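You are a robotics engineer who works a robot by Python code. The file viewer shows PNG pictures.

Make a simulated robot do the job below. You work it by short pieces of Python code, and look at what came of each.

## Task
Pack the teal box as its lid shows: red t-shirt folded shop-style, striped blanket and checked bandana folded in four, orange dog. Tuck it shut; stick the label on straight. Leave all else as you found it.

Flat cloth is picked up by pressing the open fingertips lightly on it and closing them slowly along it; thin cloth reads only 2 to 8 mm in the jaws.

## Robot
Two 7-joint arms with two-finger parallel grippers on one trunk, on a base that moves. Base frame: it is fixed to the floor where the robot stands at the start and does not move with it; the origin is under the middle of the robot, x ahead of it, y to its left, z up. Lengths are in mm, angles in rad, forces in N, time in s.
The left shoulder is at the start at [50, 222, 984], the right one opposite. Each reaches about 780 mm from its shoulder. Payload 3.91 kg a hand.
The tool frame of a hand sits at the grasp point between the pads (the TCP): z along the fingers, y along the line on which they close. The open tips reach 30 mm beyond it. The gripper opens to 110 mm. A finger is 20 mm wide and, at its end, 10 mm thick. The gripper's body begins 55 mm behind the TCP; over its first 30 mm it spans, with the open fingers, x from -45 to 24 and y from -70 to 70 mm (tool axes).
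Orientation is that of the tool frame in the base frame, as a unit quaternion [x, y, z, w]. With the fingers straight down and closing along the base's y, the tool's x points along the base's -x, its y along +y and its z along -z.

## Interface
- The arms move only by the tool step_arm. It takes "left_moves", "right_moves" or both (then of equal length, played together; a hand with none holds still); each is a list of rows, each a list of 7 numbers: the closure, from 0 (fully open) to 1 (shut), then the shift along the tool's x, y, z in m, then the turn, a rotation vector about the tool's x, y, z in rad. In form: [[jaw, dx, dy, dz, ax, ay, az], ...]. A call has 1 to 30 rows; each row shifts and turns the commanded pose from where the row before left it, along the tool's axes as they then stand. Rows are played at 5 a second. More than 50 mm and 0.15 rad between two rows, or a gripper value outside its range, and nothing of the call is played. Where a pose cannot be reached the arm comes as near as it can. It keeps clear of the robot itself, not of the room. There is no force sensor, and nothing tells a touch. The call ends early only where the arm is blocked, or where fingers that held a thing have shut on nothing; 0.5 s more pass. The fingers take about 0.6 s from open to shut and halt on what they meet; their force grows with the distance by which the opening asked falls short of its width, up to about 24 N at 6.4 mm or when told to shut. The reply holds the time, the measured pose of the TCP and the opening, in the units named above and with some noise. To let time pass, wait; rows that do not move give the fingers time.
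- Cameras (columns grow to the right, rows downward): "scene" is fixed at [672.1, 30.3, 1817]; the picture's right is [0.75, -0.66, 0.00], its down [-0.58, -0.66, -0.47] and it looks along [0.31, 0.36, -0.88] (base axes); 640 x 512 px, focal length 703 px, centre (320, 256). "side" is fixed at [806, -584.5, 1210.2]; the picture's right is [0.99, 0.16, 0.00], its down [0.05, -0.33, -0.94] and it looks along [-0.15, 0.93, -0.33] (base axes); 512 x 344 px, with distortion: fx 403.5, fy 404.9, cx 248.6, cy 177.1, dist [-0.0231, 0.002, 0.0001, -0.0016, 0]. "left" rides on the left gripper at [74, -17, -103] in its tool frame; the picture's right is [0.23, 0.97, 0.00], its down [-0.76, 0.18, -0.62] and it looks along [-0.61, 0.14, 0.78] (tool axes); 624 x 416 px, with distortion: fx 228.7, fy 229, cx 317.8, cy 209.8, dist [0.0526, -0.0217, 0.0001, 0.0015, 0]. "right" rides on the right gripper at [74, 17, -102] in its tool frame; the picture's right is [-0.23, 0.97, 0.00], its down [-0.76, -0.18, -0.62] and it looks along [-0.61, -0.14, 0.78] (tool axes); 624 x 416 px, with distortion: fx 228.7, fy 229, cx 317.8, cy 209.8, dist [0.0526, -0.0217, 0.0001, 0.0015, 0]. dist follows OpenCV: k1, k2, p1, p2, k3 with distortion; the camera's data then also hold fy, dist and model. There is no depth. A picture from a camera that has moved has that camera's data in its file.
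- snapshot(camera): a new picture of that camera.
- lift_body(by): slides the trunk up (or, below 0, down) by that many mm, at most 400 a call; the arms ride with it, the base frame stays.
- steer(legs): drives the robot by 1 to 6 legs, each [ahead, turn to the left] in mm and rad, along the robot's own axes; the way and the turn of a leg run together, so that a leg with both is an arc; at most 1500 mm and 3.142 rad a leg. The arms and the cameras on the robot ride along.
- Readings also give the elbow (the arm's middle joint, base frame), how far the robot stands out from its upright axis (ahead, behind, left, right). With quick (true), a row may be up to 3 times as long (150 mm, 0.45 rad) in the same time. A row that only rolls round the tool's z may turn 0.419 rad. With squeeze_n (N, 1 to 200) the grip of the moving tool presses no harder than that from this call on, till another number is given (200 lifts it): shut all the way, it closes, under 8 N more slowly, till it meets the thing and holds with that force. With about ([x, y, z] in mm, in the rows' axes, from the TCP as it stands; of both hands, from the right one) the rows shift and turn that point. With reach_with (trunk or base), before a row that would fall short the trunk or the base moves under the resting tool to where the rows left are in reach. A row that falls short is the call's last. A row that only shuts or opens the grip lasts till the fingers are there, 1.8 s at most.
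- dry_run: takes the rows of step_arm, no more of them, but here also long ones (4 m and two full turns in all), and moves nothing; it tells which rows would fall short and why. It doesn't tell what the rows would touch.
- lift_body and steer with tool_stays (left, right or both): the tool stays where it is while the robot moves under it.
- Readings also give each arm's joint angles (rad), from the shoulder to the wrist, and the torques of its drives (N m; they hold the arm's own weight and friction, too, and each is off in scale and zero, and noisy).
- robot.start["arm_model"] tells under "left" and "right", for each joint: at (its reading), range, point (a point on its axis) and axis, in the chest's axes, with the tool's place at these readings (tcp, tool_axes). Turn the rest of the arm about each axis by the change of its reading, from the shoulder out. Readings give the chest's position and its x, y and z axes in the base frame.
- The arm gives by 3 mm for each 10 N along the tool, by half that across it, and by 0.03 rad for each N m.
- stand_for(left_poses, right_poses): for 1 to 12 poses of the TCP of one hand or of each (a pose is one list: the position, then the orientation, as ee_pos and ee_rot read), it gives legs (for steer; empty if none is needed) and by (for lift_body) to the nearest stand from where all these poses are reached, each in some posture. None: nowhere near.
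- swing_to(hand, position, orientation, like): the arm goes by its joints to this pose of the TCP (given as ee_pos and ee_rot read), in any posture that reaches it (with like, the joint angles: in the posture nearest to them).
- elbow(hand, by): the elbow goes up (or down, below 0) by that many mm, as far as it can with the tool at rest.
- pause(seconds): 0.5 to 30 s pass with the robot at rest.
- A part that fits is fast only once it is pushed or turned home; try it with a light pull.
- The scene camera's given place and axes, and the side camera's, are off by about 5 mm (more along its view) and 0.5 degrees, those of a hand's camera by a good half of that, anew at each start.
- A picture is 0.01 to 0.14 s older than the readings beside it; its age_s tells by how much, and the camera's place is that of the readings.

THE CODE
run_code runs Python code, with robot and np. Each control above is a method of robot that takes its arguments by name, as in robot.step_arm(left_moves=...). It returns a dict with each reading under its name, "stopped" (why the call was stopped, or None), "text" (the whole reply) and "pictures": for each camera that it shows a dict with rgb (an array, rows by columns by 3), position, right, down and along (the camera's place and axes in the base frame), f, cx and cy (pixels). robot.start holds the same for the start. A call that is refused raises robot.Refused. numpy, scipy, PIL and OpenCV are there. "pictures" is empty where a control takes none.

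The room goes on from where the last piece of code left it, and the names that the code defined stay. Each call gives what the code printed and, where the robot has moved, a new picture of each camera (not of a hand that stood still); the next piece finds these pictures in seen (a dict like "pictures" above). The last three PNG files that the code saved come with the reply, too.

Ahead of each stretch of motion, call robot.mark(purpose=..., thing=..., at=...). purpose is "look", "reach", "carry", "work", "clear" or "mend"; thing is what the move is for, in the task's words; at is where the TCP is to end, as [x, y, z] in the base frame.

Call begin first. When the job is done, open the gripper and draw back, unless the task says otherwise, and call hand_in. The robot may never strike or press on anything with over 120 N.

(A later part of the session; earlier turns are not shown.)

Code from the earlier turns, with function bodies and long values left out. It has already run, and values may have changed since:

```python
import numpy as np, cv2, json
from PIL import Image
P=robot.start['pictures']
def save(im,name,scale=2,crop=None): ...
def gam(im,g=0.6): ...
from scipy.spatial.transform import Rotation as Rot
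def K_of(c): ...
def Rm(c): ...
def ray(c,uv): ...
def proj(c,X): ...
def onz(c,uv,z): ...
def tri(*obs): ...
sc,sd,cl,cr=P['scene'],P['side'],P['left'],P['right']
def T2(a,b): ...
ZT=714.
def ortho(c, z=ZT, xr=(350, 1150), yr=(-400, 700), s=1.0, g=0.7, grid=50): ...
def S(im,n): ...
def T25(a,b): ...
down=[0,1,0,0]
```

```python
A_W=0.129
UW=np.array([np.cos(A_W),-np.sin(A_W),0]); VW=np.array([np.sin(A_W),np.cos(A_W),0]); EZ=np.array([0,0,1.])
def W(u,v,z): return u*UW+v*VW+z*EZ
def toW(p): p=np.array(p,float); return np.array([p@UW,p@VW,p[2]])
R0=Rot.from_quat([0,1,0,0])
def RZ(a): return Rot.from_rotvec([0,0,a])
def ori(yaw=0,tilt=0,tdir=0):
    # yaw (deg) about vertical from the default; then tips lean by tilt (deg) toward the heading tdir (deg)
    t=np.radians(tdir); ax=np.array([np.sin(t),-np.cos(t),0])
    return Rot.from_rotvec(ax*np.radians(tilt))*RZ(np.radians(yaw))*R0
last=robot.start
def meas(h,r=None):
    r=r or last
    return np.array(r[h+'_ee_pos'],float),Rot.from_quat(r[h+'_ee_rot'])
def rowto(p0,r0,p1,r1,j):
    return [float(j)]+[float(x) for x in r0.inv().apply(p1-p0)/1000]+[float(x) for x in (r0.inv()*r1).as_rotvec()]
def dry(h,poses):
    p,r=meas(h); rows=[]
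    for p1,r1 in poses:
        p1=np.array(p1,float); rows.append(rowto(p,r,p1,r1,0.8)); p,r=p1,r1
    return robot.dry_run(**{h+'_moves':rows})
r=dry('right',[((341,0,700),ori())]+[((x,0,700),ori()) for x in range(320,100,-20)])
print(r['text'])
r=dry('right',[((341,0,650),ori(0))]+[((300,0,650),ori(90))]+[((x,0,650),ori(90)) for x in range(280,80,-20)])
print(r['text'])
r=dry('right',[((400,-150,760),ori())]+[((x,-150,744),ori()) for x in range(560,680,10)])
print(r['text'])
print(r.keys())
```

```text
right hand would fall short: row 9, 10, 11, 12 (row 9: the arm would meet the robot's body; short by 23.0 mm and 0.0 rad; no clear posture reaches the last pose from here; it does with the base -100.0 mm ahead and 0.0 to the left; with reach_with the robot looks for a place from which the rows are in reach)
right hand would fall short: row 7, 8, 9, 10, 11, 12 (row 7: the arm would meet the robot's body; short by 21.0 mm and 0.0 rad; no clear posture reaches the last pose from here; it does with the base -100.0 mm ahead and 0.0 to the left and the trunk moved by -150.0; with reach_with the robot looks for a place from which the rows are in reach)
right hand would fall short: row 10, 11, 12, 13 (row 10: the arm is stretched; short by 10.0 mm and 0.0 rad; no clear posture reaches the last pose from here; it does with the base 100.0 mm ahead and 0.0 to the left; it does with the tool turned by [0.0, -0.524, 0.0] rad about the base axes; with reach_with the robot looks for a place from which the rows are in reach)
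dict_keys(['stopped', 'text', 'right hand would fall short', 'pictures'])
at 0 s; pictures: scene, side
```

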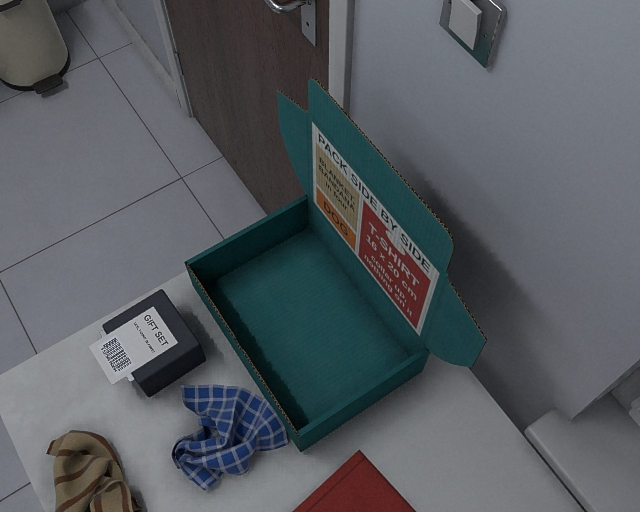

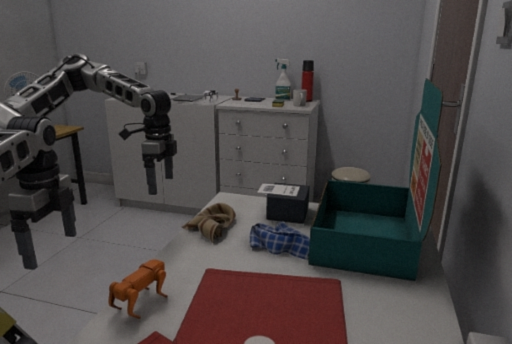

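```python
import re
def short(r):
    t=r['text']; return t[:170]
for z in (760,700,600,500,420):
    for y in (0,-80):
        R=ori(180,45,180)
        poses=[((341,y,z+40),ori(90)),((300,y,z),R)]+[((x,y,z),R) for x in range(280,40,-20)]
        r=dry('right',poses); print(z,y,short(r))
print(proj(cr,[[x,y,z] for z in (100,250) for x,y in [(200,0),(220,0),(240,0),(260,0),(200,-230),(200,200)]]))
save(gam(cr['rgb']),'a.png',6,(180,0,280,40))
```

```text
760 0 right hand would fall short: row 1, 2, 3, 4, 5, 6, 7, 8, 9, 10, 11, 12, 13, 14 (row 1: joint 7 at its end (1 is at the shoulder); short by 3.0 mm and 0.052 rad; no clear 
760 -80 right hand would fall short: row 1, 2, 3, 4, 5, 6, 7, 8, 9, 10, 11, 12, 13, 14 (row 1: joint 7 at its end (1 is at the shoulder); short by 10.0 mm and 0.157 rad; no clear
700 0 right hand would fall short: row 1, 2, 3, 4, 5, 6, 7, 8, 9, 10, 11, 12, 13, 14 (row 1: joint 7 at its end (1 is at the shoulder); short by 4.0 mm and 0.052 rad; no clear 
700 -80 right hand would fall short: row 1, 2, 3, 4, 5, 6, 7, 8, 9, 10, 11, 12, 13, 14 (row 1: joint 7 at its end (1 is at the shoulder); short by 14.0 mm and 0.14 rad; no clear 
600 0 right hand would fall short: row 2, 3, 4, 5, 6, 7, 8, 9, 10, 11, 12, 13, 14 (row 2: joint 7 at its end (1 is at the shoulder); short by 58.0 mm and 1.728 rad; no clear po
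600 -80 right hand would fall short: row 1, 2, 3, 4, 5, 6, 7, 8, 9, 10, 11, 12, 13, 14 (row 1: joint 7 at its end (1 is at the shoulder); short by 6.0 mm and 0.035 rad; no clear 
500 0 right hand would fall short: row 2, 3, 4, 5, 6, 7, 8, 9, 10, 11, 12, 13, 14 (row 2: joint 3, 7 at its end (1 is at the shoulder); short by 57.0 mm and 1.71 rad; no clear 
500 -80 right hand would fall short: row 2, 3, 4, 5, 6, 7, 8, 9, 10, 11, 12, 13, 14 (row 2: joint 3, 7 at its end (1 is at the shoulder); short by 56.0 mm and 1.693 rad; no clear
420 0 right hand would fall short: row 1, 2, 3, 4, 5, 6, 7, 8, 9, 10, 11, 12, 13, 14 (row 1: joint 3, 7 at its end (1 is at the shoulder); short by 17.0 mm and 0.07 rad; no cle
420 -80 right hand would fall short: row 1, 2, 3, 4, 5, 6, 7, 8, 9, 10, 11, 12, 13, 14 (row 1: joint 3, 7 at its end (1 is at the shoulder); short by 5.0 mm and 0.017 rad; no cle
[[305.6  -6.3]
 [307.4   3.5]
 [309.2  12.9]
 [310.9  21.9]
 [228.2  18.6]
 [379.9 -30.6]
 [302.9 -12.9]
 [305.2  -0.9]
 [307.4  10.6]
 [309.5  21.6]
 [209.3  17.5]
 [394.6 -43. ]]
at 0 s; pictures: scene, side, a.png
```

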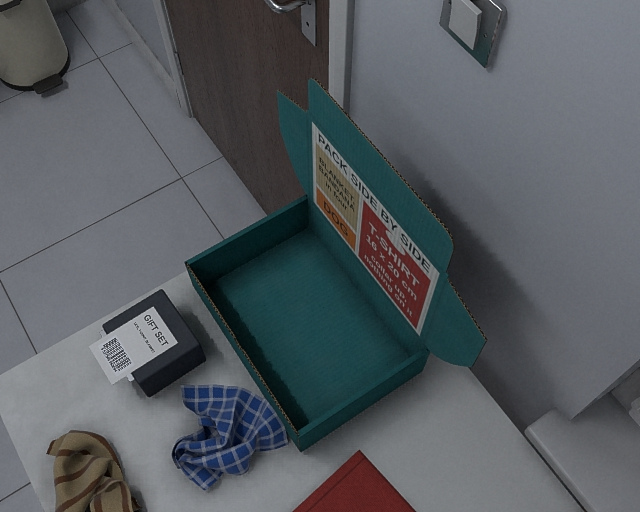

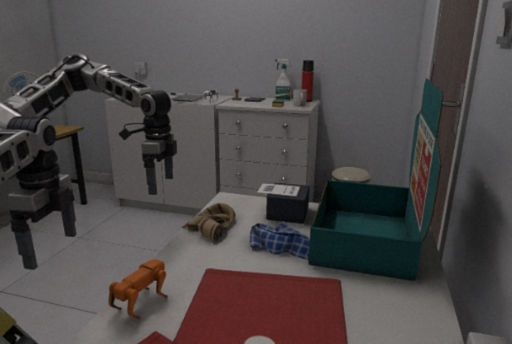

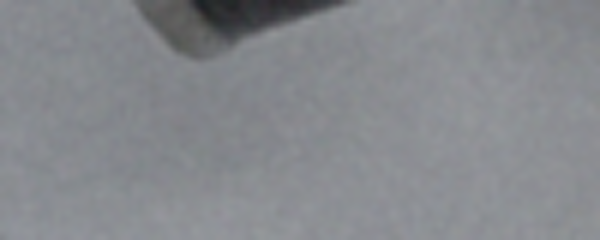

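```python
def why(r):
    t=r['text']; m=re.search(r'\(row (\d+): (.*?); short by ([\d.]+) mm',t)
    return (int(m.group(1)),m.group(2),float(m.group(3))) if m else 'ok'
for z in (760,700,640,600,560,500,400):
    out=[]
    for y in (0,-70,-140):
        xs=[341]+list(range(300,40,-20))
        w=why(dry('right',[((x,y,z),ori()) for x in xs]))
        out.append(w if w=='ok' else (xs[w[0]-1]+w[2],w[1][:30]))
    print(z,out)
```

```text
760 [(168.0, "the arm would meet the robot's"), (204.0, 'joint 4 at its end (1 is at th'), (251.0, 'joint 4 at its end (1 is at th')]
700 [(203.0, "the arm would meet the robot's"), (203.0, "the arm would meet the robot's"), (230.0, 'joint 4 at its end (1 is at th')]
640 [(203.0, "the arm would meet the robot's"), (203.0, "the arm would meet the robot's"), (203.0, "the arm would meet the robot's")]
600 [(203.0, "the arm would meet the robot's"), (203.0, "the arm would meet the robot's"), (203.0, "the arm would meet the robot's")]
560 [(220.0, "the arm would meet the robot's"), (220.0, "the arm would meet the robot's"), (220.0, "the arm would meet the robot's")]
500 [(256.0, "the arm would meet the robot's"), (256.0, "the arm would meet the robot's"), (256.0, "the arm would meet the robot's")]
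400 [(311.0, "the arm would meet the robot's"), (312.0, "the arm would meet the robot's"), (312.0, "the arm would meet the robot's")]
at 0 s; pictures: scene, side
```

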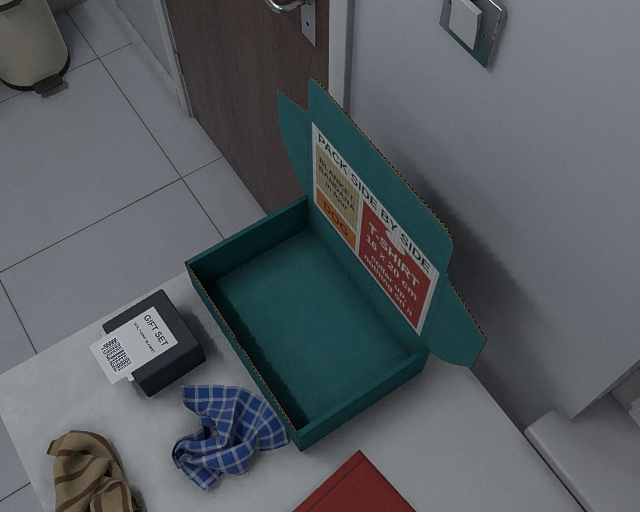

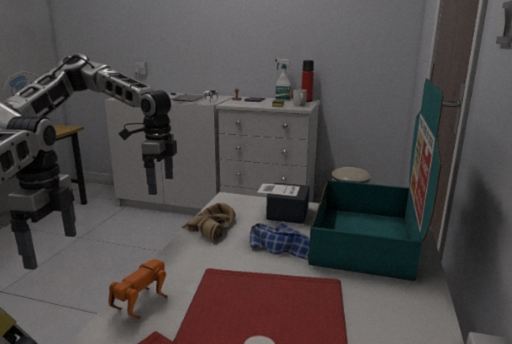

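```python
tgt=W(235,190,0); d=np.hypot(tgt[0],tgt[1]); ch=np.arctan2(tgt[1],tgt[0]); h0=2*ch+A_W; turn=-(h0+A_W)
L=d/(2*np.sin(abs(turn)/2))*abs(turn)
print(h0,turn,L)
robot.mark(purpose="reach",thing="red t-shirt",at=[620,110,866])
last=robot.steer(legs=[[0,float(h0-0.001)],[float(L),float(turn)],[22,0]])
print(last['text'])
b=last['robot x, y, heading']; print(toW([b[0],b[1],0]))
```

```text
1.2308177097447153 -1.3598177097447153 326.8035587958845
t: 11.2
left_ee_pos: [681.1, 506.9, 861.6]
left_ee_rot: [0.033, 0.999, 0.001, 0.0]
left_grip_width: 109.9
left_joint angles: [-0.541, 2.128, 0.436, 1.784, 2.007, -1.318, 0.424]
left_joint torques: [10.31, 5.13, 6.81, -2.38, -0.02, -0.17, -0.08]
left_elbow: [425.0, 623.0, 1116.0]
right_ee_pos: [584.1, 143.4, 866.6]
right_ee_rot: [0.034, 0.999, 0.001, -0.001]
right_grip_width: 109.9
right_joint angles: [1.676, 0.274, -1.433, 1.892, -1.419, 1.695, -1.508]
right_joint torques: [17.37, 0.42, 6.58, -0.54, 0.1, -0.1, -0.08]
right_elbow: [563.0, -142.0, 1018.0]
trunk travel left (down, up): [-226.0, 256.0]
robot x, y, heading: [247.0, 164.8, -0.067]
stands out: [460.0, 290.0, 540.0, 340.0]
chest position: [243.3, 163.7, 984.2]
chest axes: [[0.9977, -0.0674, 0.0], [0.0674, 0.9977, 0.0], [0.0, 0.0, 1.0]]
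stopped in leg 2: the robot was blocked (the scanner: something stands in the base's way); the commanded pose is now the measured one
[223.7 195.2   0. ]
at 11 s; pictures: scene, right, left, side
```

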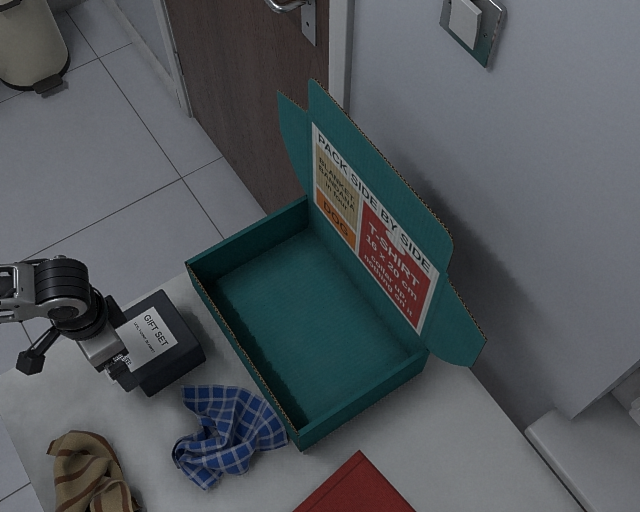

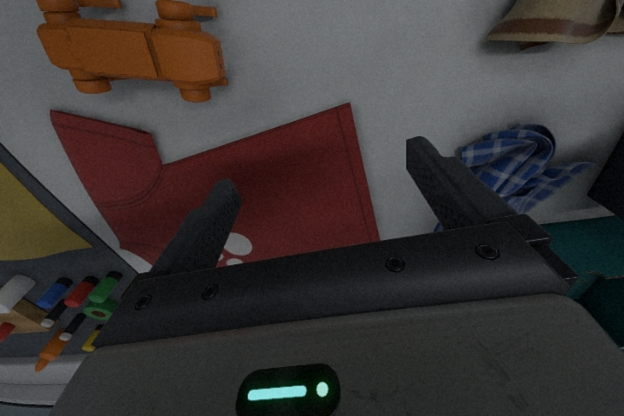

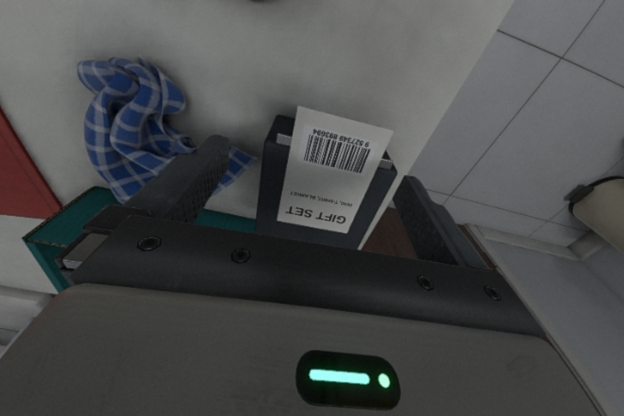

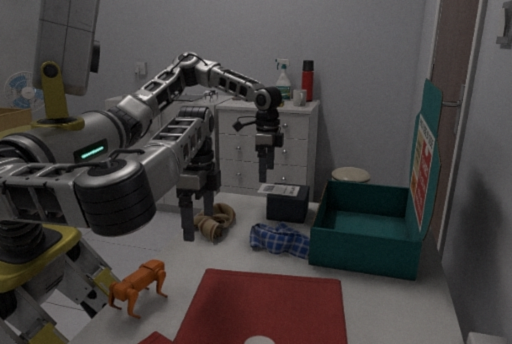

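```python
V1=dict(seen)
S(ortho(seen['right'],xr=(400,1000),yr=(-350,450),s=1.7,g=0.55),'a.png')
save(gam(seen['right']['rgb'],0.5),'b.png',2.5)
save(gam(seen['left']['rgb'],0.6),'c.png',4,(50,20,450,270))
```

```text
at 11 s; pictures: a.png, b.png, c.png
```

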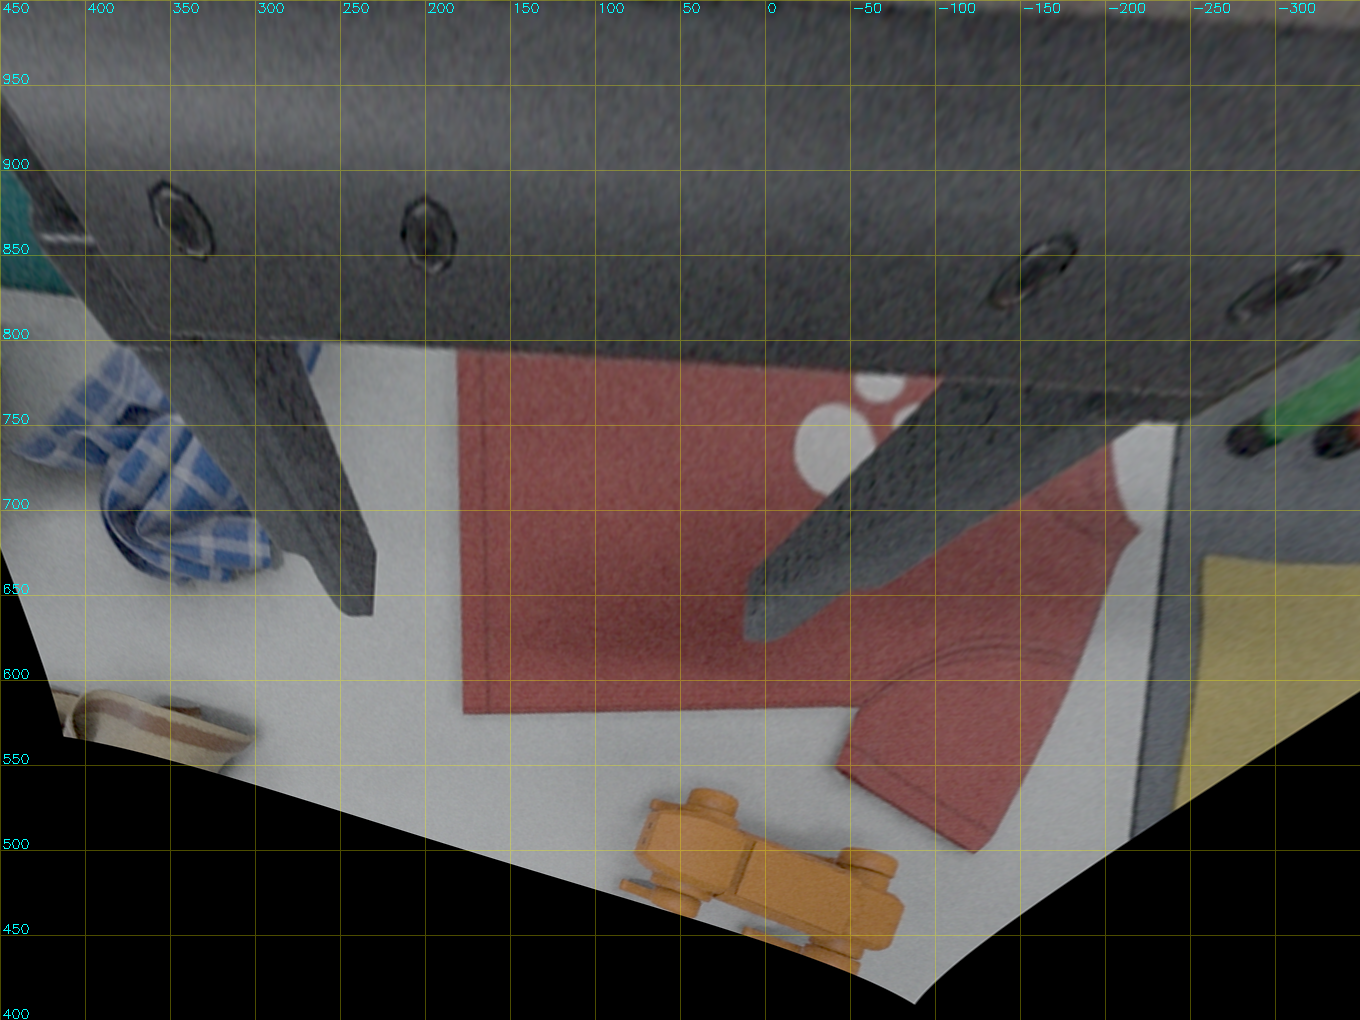

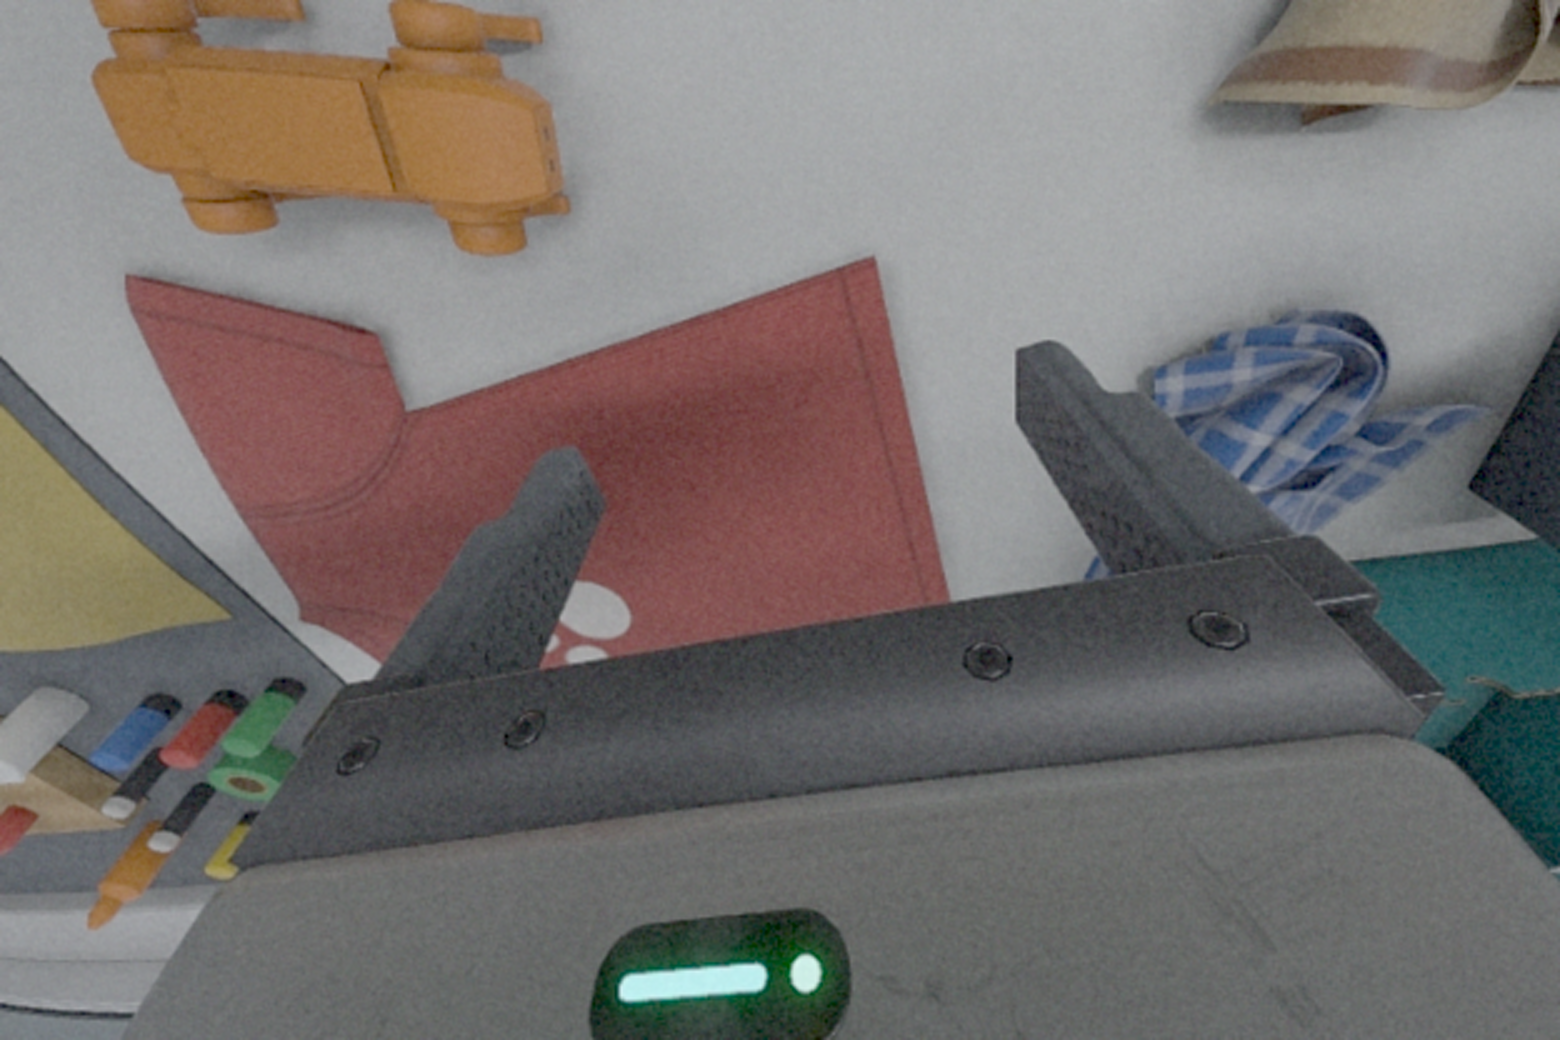

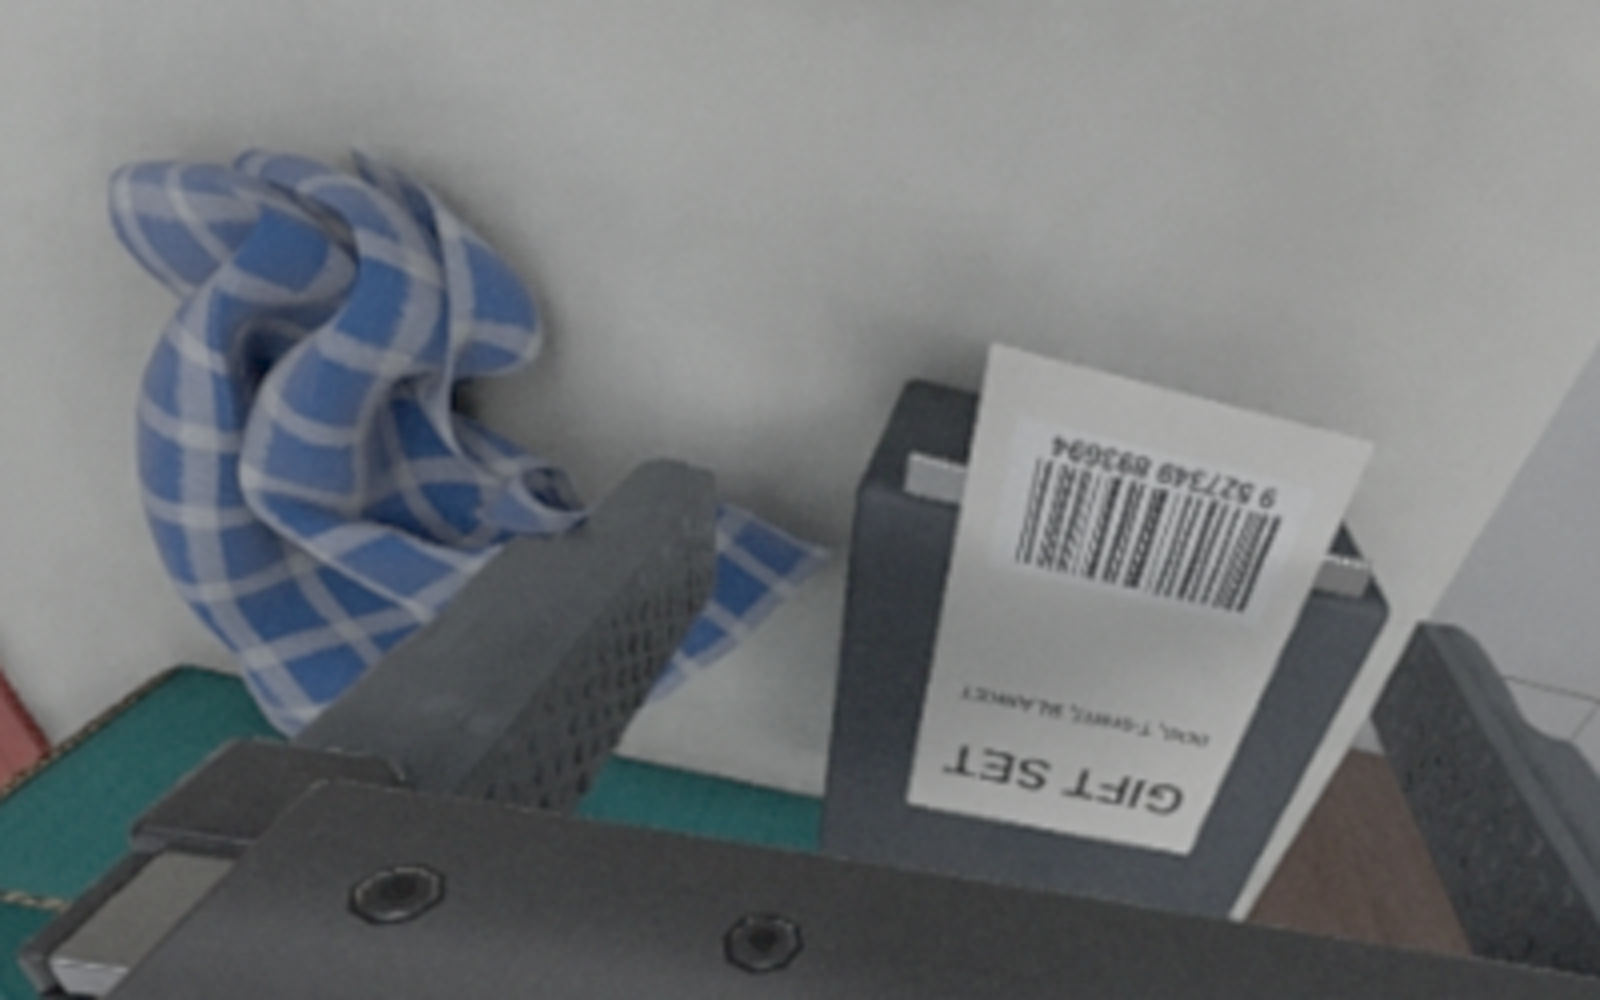

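```python
from scipy.interpolate import PchipInterpolator
CMD={}; JAW={'left':110.,'right':110.}
def sync(*hs):
    for h in (hs or ('left','right')): CMD[h]=meas(h)
sync()
def plan(L=None,R=None,v=200.,w=0.6,vj=150.,ease=True,nmin=1,start=None):
    """waypoints: (pos, rot, opening mm); None keeps the former. Same count for both hands."""
    H={h:x for h,x in (('left',L),('right',R)) if x}
    n=len(next(iter(H.values()))); seq={}
    for h,wps in H.items():
        assert len(wps)==n
        s=[(start[h] if start else (CMD[h][0],CMD[h][1],JAW[h]))]
        for wp in wps:
            wp=tuple(wp)+(None,)*(3-len(wp))
            s.append((s[-1][0] if wp[0] is None else np.array(wp[0],float), s[-1][1] if wp[1] is None else wp[1], s[-1][2] if wp[2] is None else float(wp[2])))
        seq[h]=s
    vs=np.broadcast_to(v,(n,))
    dur=[max([1e-2]+[max(np.linalg.norm(s[i+1][0]-s[i][0])/vs[i],(s[i][1].inv()*s[i+1][1]).magnitude()/w,abs(s[i+1][2]-s[i][2])/vj) for s in seq.values()]) for i in range(n)]
    T=np.r_[0,np.cumsum(dur)]
    N=max(nmin,int(np.ceil(T[-1]*5+(1.2 if ease else 0)-1e-6)))
    while True:
        wt=np.ones(N)
        if ease and N>=4: wt[0]=wt[-1]=0.45
        ts=np.cumsum(wt)/wt.sum()*T[-1]; ts[-1]=T[-1]
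        rows={};poses={};ok=True
        for h,s in seq.items():
            Pp=np.array([a[0] for a in s]); Q=np.array([a[1].as_quat() for a in s])
            for i in range(1,len(Q)):
                if Q[i]@Q[i-1]<0: Q[i]*=-1
            pp=PchipInterpolator(T,Pp)(ts); jj=np.interp(ts,T,[a[2] for a in s])
            rr=[]
            for t in ts:
                i=min(np.searchsorted(T,t,side='right')-1,n-1); f=(t-T[i])/(T[i+1]-T[i])
                rr.append(s[i][1]*Rot.from_rotvec((s[i][1].inv()*s[i+1][1]).as_rotvec()*f))
            p0,r0=s[0][0],s[0][1]; rows[h]=[]; poses[h]=[]
            for p1,r1,j in zip(pp,rr,jj):
                row=rowto(p0,r0,p1,r1,np.clip(1-j/110,0,1)); rows[h].append(row); poses[h].append((p1,r1,j)); p0,r0=p1,r1
                if np.linalg.norm(row[1:4])>0.0495 or np.linalg.norm(row[4:])>0.148: ok=False
        if ok: return rows,poses
        N+=1
def check(L=None,R=None,**k):
    rows,poses=plan(L,R,**k); N=len(next(iter(rows.values())))
    if N>30:
        idx=np.unique(np.round(np.linspace(0,N-1,30)).astype(int)); rows={}
        for h,ps in poses.items():
            p0,r0=CMD[h]; rows[h]=[]
            for i in idx: rows[h].append(rowto(p0,r0,ps[i][0],ps[i][1],np.clip(1-ps[i][2]/110,0,1))); p0,r0=ps[i][:2]
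    r=robot.dry_run(**{h+'_moves':x for h,x in rows.items()})
    print('dry',N,'rows:',r['text'][:600].replace('\n',' | ')); return 'fall short:' not in r['text']
def status(hs=('left','right')):
    for h in hs:
        p,r=meas(h); e=(r*CMD[h][1].inv()).as_rotvec()
        print(h,'tcp',p,'err',p-CMD[h][0],'rot err mrad',e*1000,'grip',last[h+'_grip_width'],'| q',last[h+'_joint angles'],'| tq',last[h+'_joint torques'],'elbow',last[h+'_elbow'])
    print('t',last['t'],'chest',last['chest position'])
def go(L=None,R=None,squeeze=None,quiet=False,**k):
    global last
    rows,poses=plan(L,R,**k); N=len(next(iter(rows.values())))
    parts=int(np.ceil(N/30)); cuts=np.round(np.linspace(0,N,parts+1)).astype(int)
    for a,b in zip(cuts[:-1],cuts[1:]):
        kw={h+'_moves':x[a:b] for h,x in rows.items()}
        if squeeze: kw['squeeze_n']=squeeze
        last=robot.step_arm(**kw)
        for h in rows: CMD[h]=poses[h][b-1][:2]; JAW[h]=poses[h][b-1][2]
        if last['stopped'] or 'short' in last['text']:
            print('STOPPED',last['stopped'],'|',last['text'][-500:]); sync(*rows); status(tuple(rows)); return False
    if not quiet: status(tuple(rows))
    return True
def tcp(tip,R): return np.array(tip,float)-R.apply([0,0,30.])
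def tip(h): p,r=meas(h); return p+r.apply([0,0,30.])
def wp(t,R,j=None): return (tcp(t,R),R,j)
c1=V1['right']
def f25(uv): return (np.array(uv)+.5)/2.5-.5
def f3(uv): return (np.array(uv)+.5)/3-.5
print('hem corner',tri((c1,f25((875,257))),(sd,f3((620,806)))))
print('sleeve low',tri((c1,f25((377,333))),(sd,f3((468,994)))))
print('blanket tip',tri((c1,f25((1210,103))),(cr,f25((1389,556)))))
print('dog foot',tri((c1,f25((541,30))),(cr,f25((1000,507)))),tri((c1,f25((302,12))),(cr,f25((864,492)))))
print('dog seam',tri((c1,f25((363,78))),(sd,f3((420,803)))),tri((c1,f25((397,190))),(sd,f3((455,815)))))
RL=ori(-90);RR=ori(90)
print(RL.apply([1,0,0]),RR.apply([1,0,0]))
check(L=[wp((640,330,830),ori(-45),70),wp((603,160,760),RL,44)],R=[wp((570,0,845),ori(45),70),wp((540,-113,770),RR,44)])
```

```text
hem corner (array([582. , 178.6, 714.1]), [1.2, 1.2])
sleeve low (array([548.4, -37.7, 717.2]), [0.5, 0.5])
blanket tip (array([567.3, 302.2, 712.4]), [0.6, 0.6])
dog foot (array([480. ,  85.9, 713.2]), [0.7, 0.7]) (array([452.9,  13.7, 713.6]), [1.2, 1.2])
dog seam (array([483.7,  57.7, 781.5]), [0.2, 0.2]) (array([508.9,  49. , 780.9]), [2.0, 2.0])
[-0.  1.  0.] [-0. -1.  0.]
dry 15 rows: left hand would fall short: row 12, 13, 14, 15 (row 12: joint 1, 2 at its end (1 is at the shoulder); short by 15.0 mm and 0.052 rad; the last pose is in reach with the trunk moved by 200.0 mm; with reach_with the robot looks for a place from which the rows are in reach) | right hand would fall short: row 11, 12, 13, 14, 15 (row 11: joint 7 at its end (1 is at the shoulder); short by 9.0 mm and 0.052 rad; another posture of the arm reaches the last pose; with reach_with the robot looks for a place from which the rows are in reach)
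at 11 s; pictures: scene, side
```

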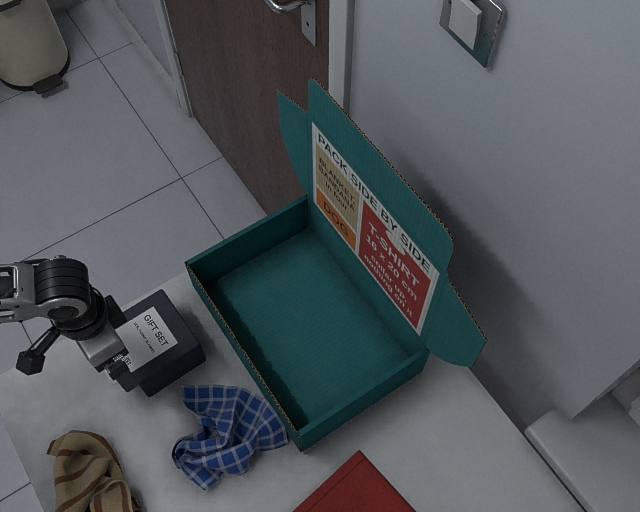

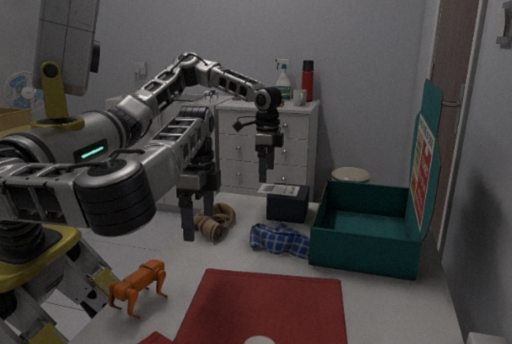

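```python
from scipy.optimize import least_squares
AM=robot.start['arm_model']
def chest():
    return np.array(last['chest position'],float),np.array(last['chest axes'],float).T
def fk(h,q,ch=None,full=False):
    m=AM[h]; Rr=np.eye(3); t=np.zeros(3); pts=[]
    for i in range(7):
        a=np.array(m['axis'][i]); a=a/np.linalg.norm(a); p=np.array(m['point'][i]); pts.append(Rr@p+t)
        Ri=cv2.Rodrigues(a*(q[i]-m['at'][i]))[0]
        t=t+Rr@(p-Ri@p); Rr=Rr@Ri
    cp,cR=ch or chest()
    p=cp+cR@(Rr@np.array(m['tcp'])+t); R=cR@Rr@np.array(m['tool_axes']).T
    if full: return p,R,[cp+cR@x for x in pts]
    return p,R
LIM=np.array(AM['left']['range'])
def ik(h,p,R,q0,wq=0.003,ch=None,elb=None):
    Rt=R.as_matrix(); q0=np.clip(q0,LIM[:,0]+1e-3,LIM[:,1]-1e-3)
    def f(q):
        a,b,pts=fk(h,q,ch,True)
        r=[(a-p)/100,cv2.Rodrigues(b@Rt.T)[0].ravel(),wq*(q-q0)]
        if elb is not None: r.append([(pts[3][2]-elb)/3000])
        return np.concatenate(r)
    s=least_squares(f,q0,bounds=(LIM[:,0],LIM[:,1]),max_nfev=60)
    return s.x,np.linalg.norm(s.fun[:6])
def postures(h,p,R,n=40,ch=None):
    rng=np.random.default_rng(0); out=[]
    for i in range(n):
        q,e=ik(h,p,R,rng.uniform(LIM[:,0],LIM[:,1]),wq=1e-4,ch=ch)
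        if e<0.01: out.append((np.minimum(q-LIM[:,0],LIM[:,1]-q).min(),q,fk(h,q,ch,True)[2][3]))
    out.sort(key=lambda a:-a[0]); return out
for h in ('left','right'): print(fk(h,last[h+'_joint angles'])[0],last[h+'_ee_pos'])
np.set_printoptions(precision=2,linewidth=200)
for h,t,R in [('left',(603,160,714),ori(-90)),('left',(603,160,714),ori(90)),('right',(540,-113,714),ori(90)),('right',(540,-113,714),ori(-90))]:
    print(h,t)
    for m,q,e in postures(h,tcp(t,R),R,60)[:8]: print('  ',round(m,2),q,np.round(e))
```

```text
[680.9 506.6 861.6] [681.1, 506.9, 861.6]
[583.8 143.2 866.3] [584.1, 143.4, 866.6]
left (603, 160, 714)
   0.61 [ 1.77  0.29 -1.95  1.9   1.66 -1.21  0.06] [ 598.  431. 1035.]
   0.61 [ 1.77  0.29 -1.95  1.9   1.66 -1.2   0.06] [ 598.  430. 1036.]
   0.4 [ 1.97  0.19 -2.16  1.9   1.83 -0.99  0.01] [ 587.  403. 1089.]
   0.29 [ 1.25  0.35 -1.41  1.9   1.3  -1.72  0.01] [586. 446. 898.]
   0.26 [ 1.22  0.34 -1.37  1.9   1.28 -1.75  0.  ] [584. 445. 889.]
   0.19 [ 1.15  0.32 -1.3   1.9   1.23 -1.81 -0.02] [578. 441. 871.]
   0.07 [ 1.02  0.28 -1.17  1.9   1.12 -1.93 -0.08] [565. 430. 840.]
   0.03 [ 2.31 -0.15 -2.54  1.9  -0.68  0.56  2.77] [ 530.  310. 1170.]
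left (603, 160, 714)
   0.61 [ 1.69  0.32 -1.86  1.9  -1.55  1.29  0.06] [ 600.  438. 1013.]
   0.61 [ 1.6   0.34 -1.78  1.9  -1.6   1.38  0.06] [600. 443. 990.]
   0.44 [ 1.4   0.36 -1.57  1.9  -1.73  1.57  0.04] [595. 449. 937.]
   0.36 [ 1.32  0.35 -1.48  1.9  -1.79  1.65  0.03] [591. 448. 916.]
   0.33 [ 2.04  0.14 -2.23  1.9  -1.24  0.91 -0.02] [ 580.  390. 1107.]
   0.28 [ 2.09  0.1  -2.29  1.9  -1.17  0.84 -0.05] [ 574.  379. 1120.]
   0.24 [ 1.2   0.34 -1.35  1.9  -1.87  1.76 -0.01] [583. 444. 885.]
   0.23 [ 1.19  0.33 -1.34  1.9  -1.88  1.77 -0.01] [582. 443. 882.]
right (540, -113, 714)
   0.2 [ 1.87  1.21 -2.11  2.32 -1.67  1.31  2.6 ] [ 380. -341. 1010.]
   0.2 [ 1.5   1.25 -1.7   2.32 -1.72  1.44  2.58] [ 372. -344.  974.]
   0.2 [-0.83  2.15  0.5   2.32 -1.56  1.01  2.61] [ 400. -314. 1087.]
   0.2 [-0.78  2.21  0.42  2.32 -1.53  0.94  2.61] [ 405. -304. 1103.]
   0.2 [-0.73  2.3   0.34  2.32 -1.48  0.85  2.6 ] [ 412. -289. 1123.]
   0.2 [-0.74  2.27  0.36  2.32 -1.5   0.88  2.61] [ 409. -294. 1117.]
   0.2 [-0.7   2.34  0.3   2.32 -1.46  0.8   2.6 ] [ 415. -281. 1132.]
   0.2 [-0.71  2.33  0.31  2.32 -1.47  0.82  2.6 ] [ 414. -284. 1130.]
right (540, -113, 714)
   0.2 [ 1.76  1.22 -1.99  2.32 -1.69  1.35 -0.55] [ 377. -342.  998.]
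   0.2 [ 1.47  1.25 -1.66  2.32 -1.73  1.45 -0.56] [ 371. -344.  971.]
   0.2 [ 1.32  1.25 -1.5   2.32 -1.74  1.5  -0.57] [ 369. -344.  957.]
   0.2 [ 1.26  1.25 -1.43  2.32 -1.75  1.52 -0.57] [ 368. -344.  952.]
   0.2 [ 0.95  1.21 -1.09  2.32 -1.8   1.63 -0.59] [ 363. -340.  921.]
   0.2 [ 0.88  1.2  -1.01  2.32 -1.81  1.66 -0.6 ] [ 361. -339.  913.]
   0.2 [-0.74  2.27  0.36  2.32 -1.5   0.88 -0.54] [ 409. -294. 1116.]
   0.2 [-0.73  2.3   0.34  2.32 -1.48  0.85 -0.54] [ 411. -289. 1123.]
at 11 s; pictures: none, as the robot has not moved
```

```python
R=ori(-90)
q0=np.array(last['left_joint angles'])
for t in [(610,200,830),(600,260,850)]:
    qg,e=ik('left',tcp(t,R),R,np.array([1.77,0.29,-1.95,1.9,1.66,-1.21,0.06]))
    print(t,qg,e)
    for f in np.linspace(0,1,9):
        p,Rr,pts=fk('left',q0+(qg-q0)*f,None,True); print('  ',np.round(p+30*Rr[:,2]),np.round(Rr[:,2],2),np.round(pts[3]))
check(R=[wp((570,20,840),ori(-45),70),wp((540,-113,790),ori(-90),44)])
```

```text
(610, 200, 830) [ 1.9   0.49 -1.7   1.96  1.85 -1.48 -0.06] 1.8642911654823085e-06
   [681. 507. 832.] [-0.  0. -1.] [ 425.  623. 1116.]
   [654. 551. 826.] [ 0.04 -0.12 -0.99] [ 371.  657. 1082.]
   [639. 543. 801.] [ 0.06 -0.29 -0.96] [ 345.  675. 1027.]
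   [641. 491. 778.] [ 0.05 -0.45 -0.89] [354. 676. 968.]
   [650. 410. 775.] [-0.02 -0.57 -0.82] [396. 661. 925.]
   [650. 322. 791.] [-0.12 -0.59 -0.8 ] [456. 631. 912.]
   [635. 249. 811.] [-0.19 -0.49 -0.85] [517. 589. 936.]
   [616. 206. 824.] [-0.16 -0.28 -0.95] [561. 540. 993.]
   [610. 200. 830.] [ 0. -0. -1.] [ 574.  486. 1070.]
(600, 260, 850) [ 2.02  0.69 -1.76  2.09  1.92 -1.49 -0.15] 2.4776560218435165e-06
   [681. 507. 832.] [-0.  0. -1.] [ 425.  623. 1116.]
   [653. 547. 832.] [ 0.04 -0.1  -0.99] [ 371.  654. 1090.]
   [634. 542. 814.] [ 0.06 -0.26 -0.96] [ 342.  673. 1042.]
   [632. 496. 798.] [ 0.06 -0.41 -0.91] [346. 678. 990.]
   [636. 426. 796.] [ 0.   -0.52 -0.85] [380. 670. 951.]
   [635. 351. 810.] [-0.08 -0.55 -0.83] [432. 650. 938.]
   [621. 290. 828.] [-0.14 -0.46 -0.88] [487. 620. 960.]
   [605. 258. 841.] [-0.12 -0.27 -0.96] [ 527.  583. 1012.]
   [600. 260. 850.] [ 0. -0. -1.] [ 539.  542. 1085.]
dry 14 rows: every row is in reach
at 11 s; pictures: scene, side
```

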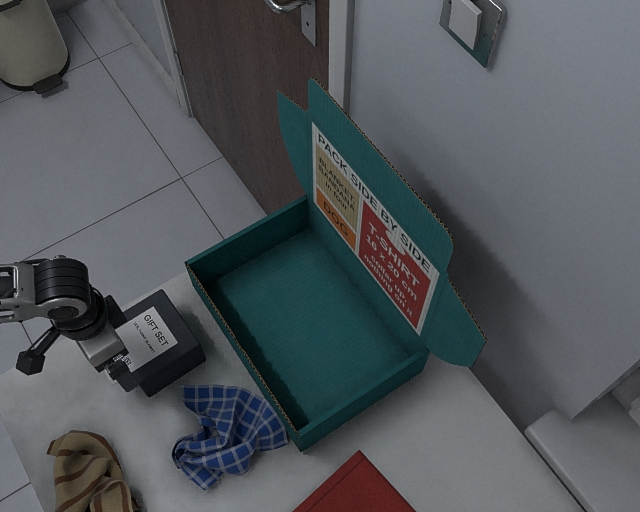

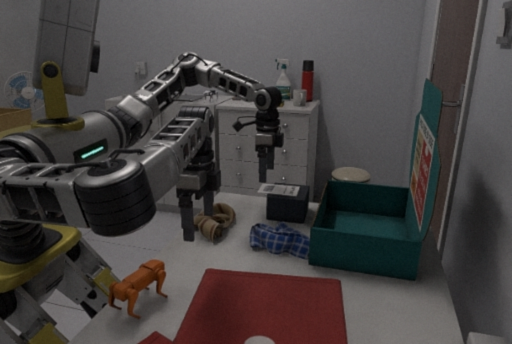

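```python
R1=ori(-35); t1=(610,440,905)
q1,e=ik('left',tcp(t1,R1),R1,np.array(last['left_joint angles'])); print(q1,e)
R=ori(-90); t2=(603,200,870)
qg,e=ik('left',tcp(t2,R),R,np.array([1.77,0.29,-1.95,1.9,1.66,-1.21,0.06])); print(qg,e)
for f in np.linspace(0,1,9):
    p,Rr,pts=fk('left',q1+(qg-q1)*f,None,True); print('  ',np.round(p+30*Rr[:,2]),np.round(Rr[:,2],2),np.round(pts[3]))
Lw=[wp((645,475,875),ori(-18),75),wp(t1,R1,44)]; Rw=[wp((570,20,840),ori(-45),75),wp((540,-113,790),ori(-90),44)]
if check(L=Lw,R=Rw):
    robot.mark(purpose="reach",thing="red t-shirt",at=[540,-113,744])
    go(L=Lw,R=Rw)
    q1=np.array(last['left_joint angles'])
    zmin=min(fk('left',q1+(qg-q1)*f)[0][2] for f in np.linspace(0,1,20)); print('zmin',zmin)
    if zmin>850:
        robot.mark(purpose="reach",thing="red t-shirt",at=[603,160,744])
        last=robot.swing_to(hand='left',position=[float(x) for x in tcp(t2,R)],orientation=[float(x) for x in R.as_quat()],like=[float(x) for x in qg])
        print(last['stopped']); CMD['left']=(tcp(t2,R),R); status()
```

```text
[-0.3   2.12  0.55  2.05  2.12 -1.5   0.15] 2.9101481398886694e-06
[ 1.93  0.49 -1.6   1.95  1.92 -1.58 -0.05] 2.26040774165449e-06
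   [610. 440. 905.] [-0.  0. -1.] [ 389.  626. 1135.]
   [605. 477. 899.] [ 0.05 -0.16 -0.99] [ 348.  658. 1089.]
   [606. 477. 880.] [ 0.07 -0.33 -0.94] [ 337.  676. 1029.]
   [614. 443. 862.] [ 0.05 -0.49 -0.87] [357. 676. 973.]
   [624. 384. 856.] [-0.02 -0.58 -0.82] [403. 661. 936.]
   [626. 316. 861.] [-0.12 -0.58 -0.81] [463. 631. 929.]
   [617. 254. 870.] [-0.18 -0.47 -0.86] [520. 590. 954.]
   [604. 212. 872.] [-0.15 -0.27 -0.95] [ 560.  541. 1008.]
   [603. 200. 870.] [ 0. -0. -1.] [ 571.  487. 1079.]
dry 14 rows: every row is in reach
left tcp [609.7 440.  934.9] err [-0.3  0.  -0.1] rot err mrad [-3.21  3.11  3.42] grip 43.5 | q [-0.309, 2.107, 0.569, 2.049, 2.119, -1.51, 0.155] | tq [7.89, 5.26, 6.41, -2.97, -0.03, -0.18, -0.05] elbow [390.0, 627.0, 1132.0]
right tcp [ 539.5 -113.2  819.7] err [-0.5 -0.2 -0.3] rot err mrad [ 2.83 -0.    2.83] grip 43.2 | q [1.6, 1.262, -1.494, 2.33, -1.489, 1.637, -0.567] | tq [11.01, -0.52, 5.55, -0.17, 0.06, -0.06, -0.11] elbow [369.0, -346.0, 988.0]
t 14.5 chest [243.2, 163.7, 983.3]
zmin 880.1491525616079
None
left tcp [603.1 200.5 899.7] err [ 0.1  0.5 -0.3] rot err mrad [-4.24  1.41 -2.83] grip 43.5 | q [1.895, 0.494, -1.567, 1.951, 1.897, -1.606, -0.044] | tq [12.49, -0.04, 7.66, -2.02, -0.07, -0.17, -0.07] elbow [573.0, 488.0, 1071.9]
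right tcp [ 539.7 -113.   819.7] err [-0.3  0.  -0.3] rot err mrad [ 2.83 -0.    2.83] grip 43.2 | q [1.595, 1.26, -1.496, 2.33, -1.496, 1.634, -0.569] | tq [10.85, 0.36, 5.44, -0.01, 0.12, -0.09, -0.1] elbow [369.0, -345.0, 989.0]
t 19.2 chest [243.3, 163.7, 985.0]
at 19 s; pictures: scene, right, left, side
```

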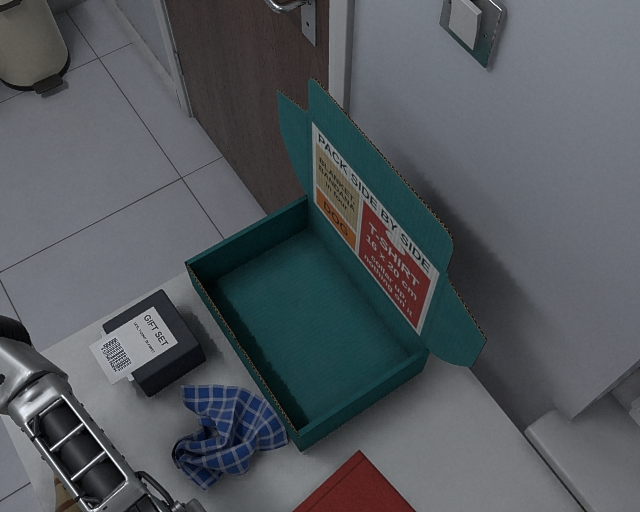

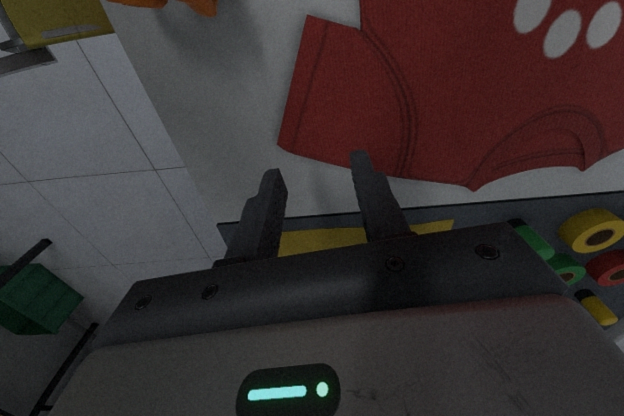

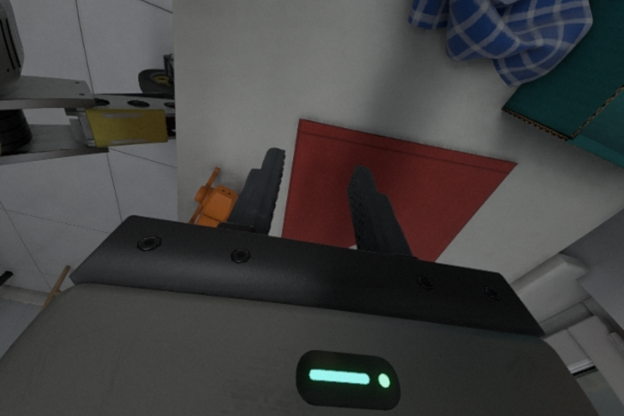

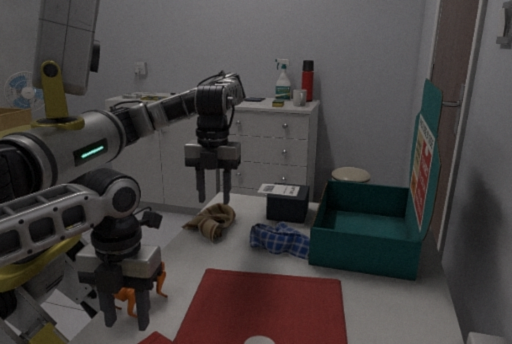

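```python
V2=dict(seen)
S(np.hstack([ortho(seen['left'],xr=(450,1000),yr=(0,330),s=2,g=0.55),ortho(seen['right'],xr=(450,1000),yr=(-280,50),s=2,g=0.5)]),'a.png')
save(gam(seen['right']['rgb'],0.5),'b.png',4,(250,0,624,220))
print(tri((seen['left'],(299.5,119)),(c1,f25((875,257)))))
print(tri((seen['right'],(307,14.5)),(c1,f25((377,333)))))
print(tri((seen['right'],(360,29.5)),(c1,f25((406,412)))))
print(tri((seen['right'],(277,146)),(c1,f25((126,275)))))
print(tri((seen['left'],(517,164)),(sc,(359.3,450))))
```

```text
(array([584.6, 178.5, 701.6]), [0.4, 0.4])
(array([549. , -34.5, 721.1]), [1.6, 1.6])
(array([583.3, -49.9, 720.2]), [0.8, 0.8])
(array([ 499.5, -116.4,  719. ]), [1.0, 1.0])
(array([887.1, 183.6, 708. ]), [2.9, 2.9])
at 19 s; pictures: a.png, b.png
```

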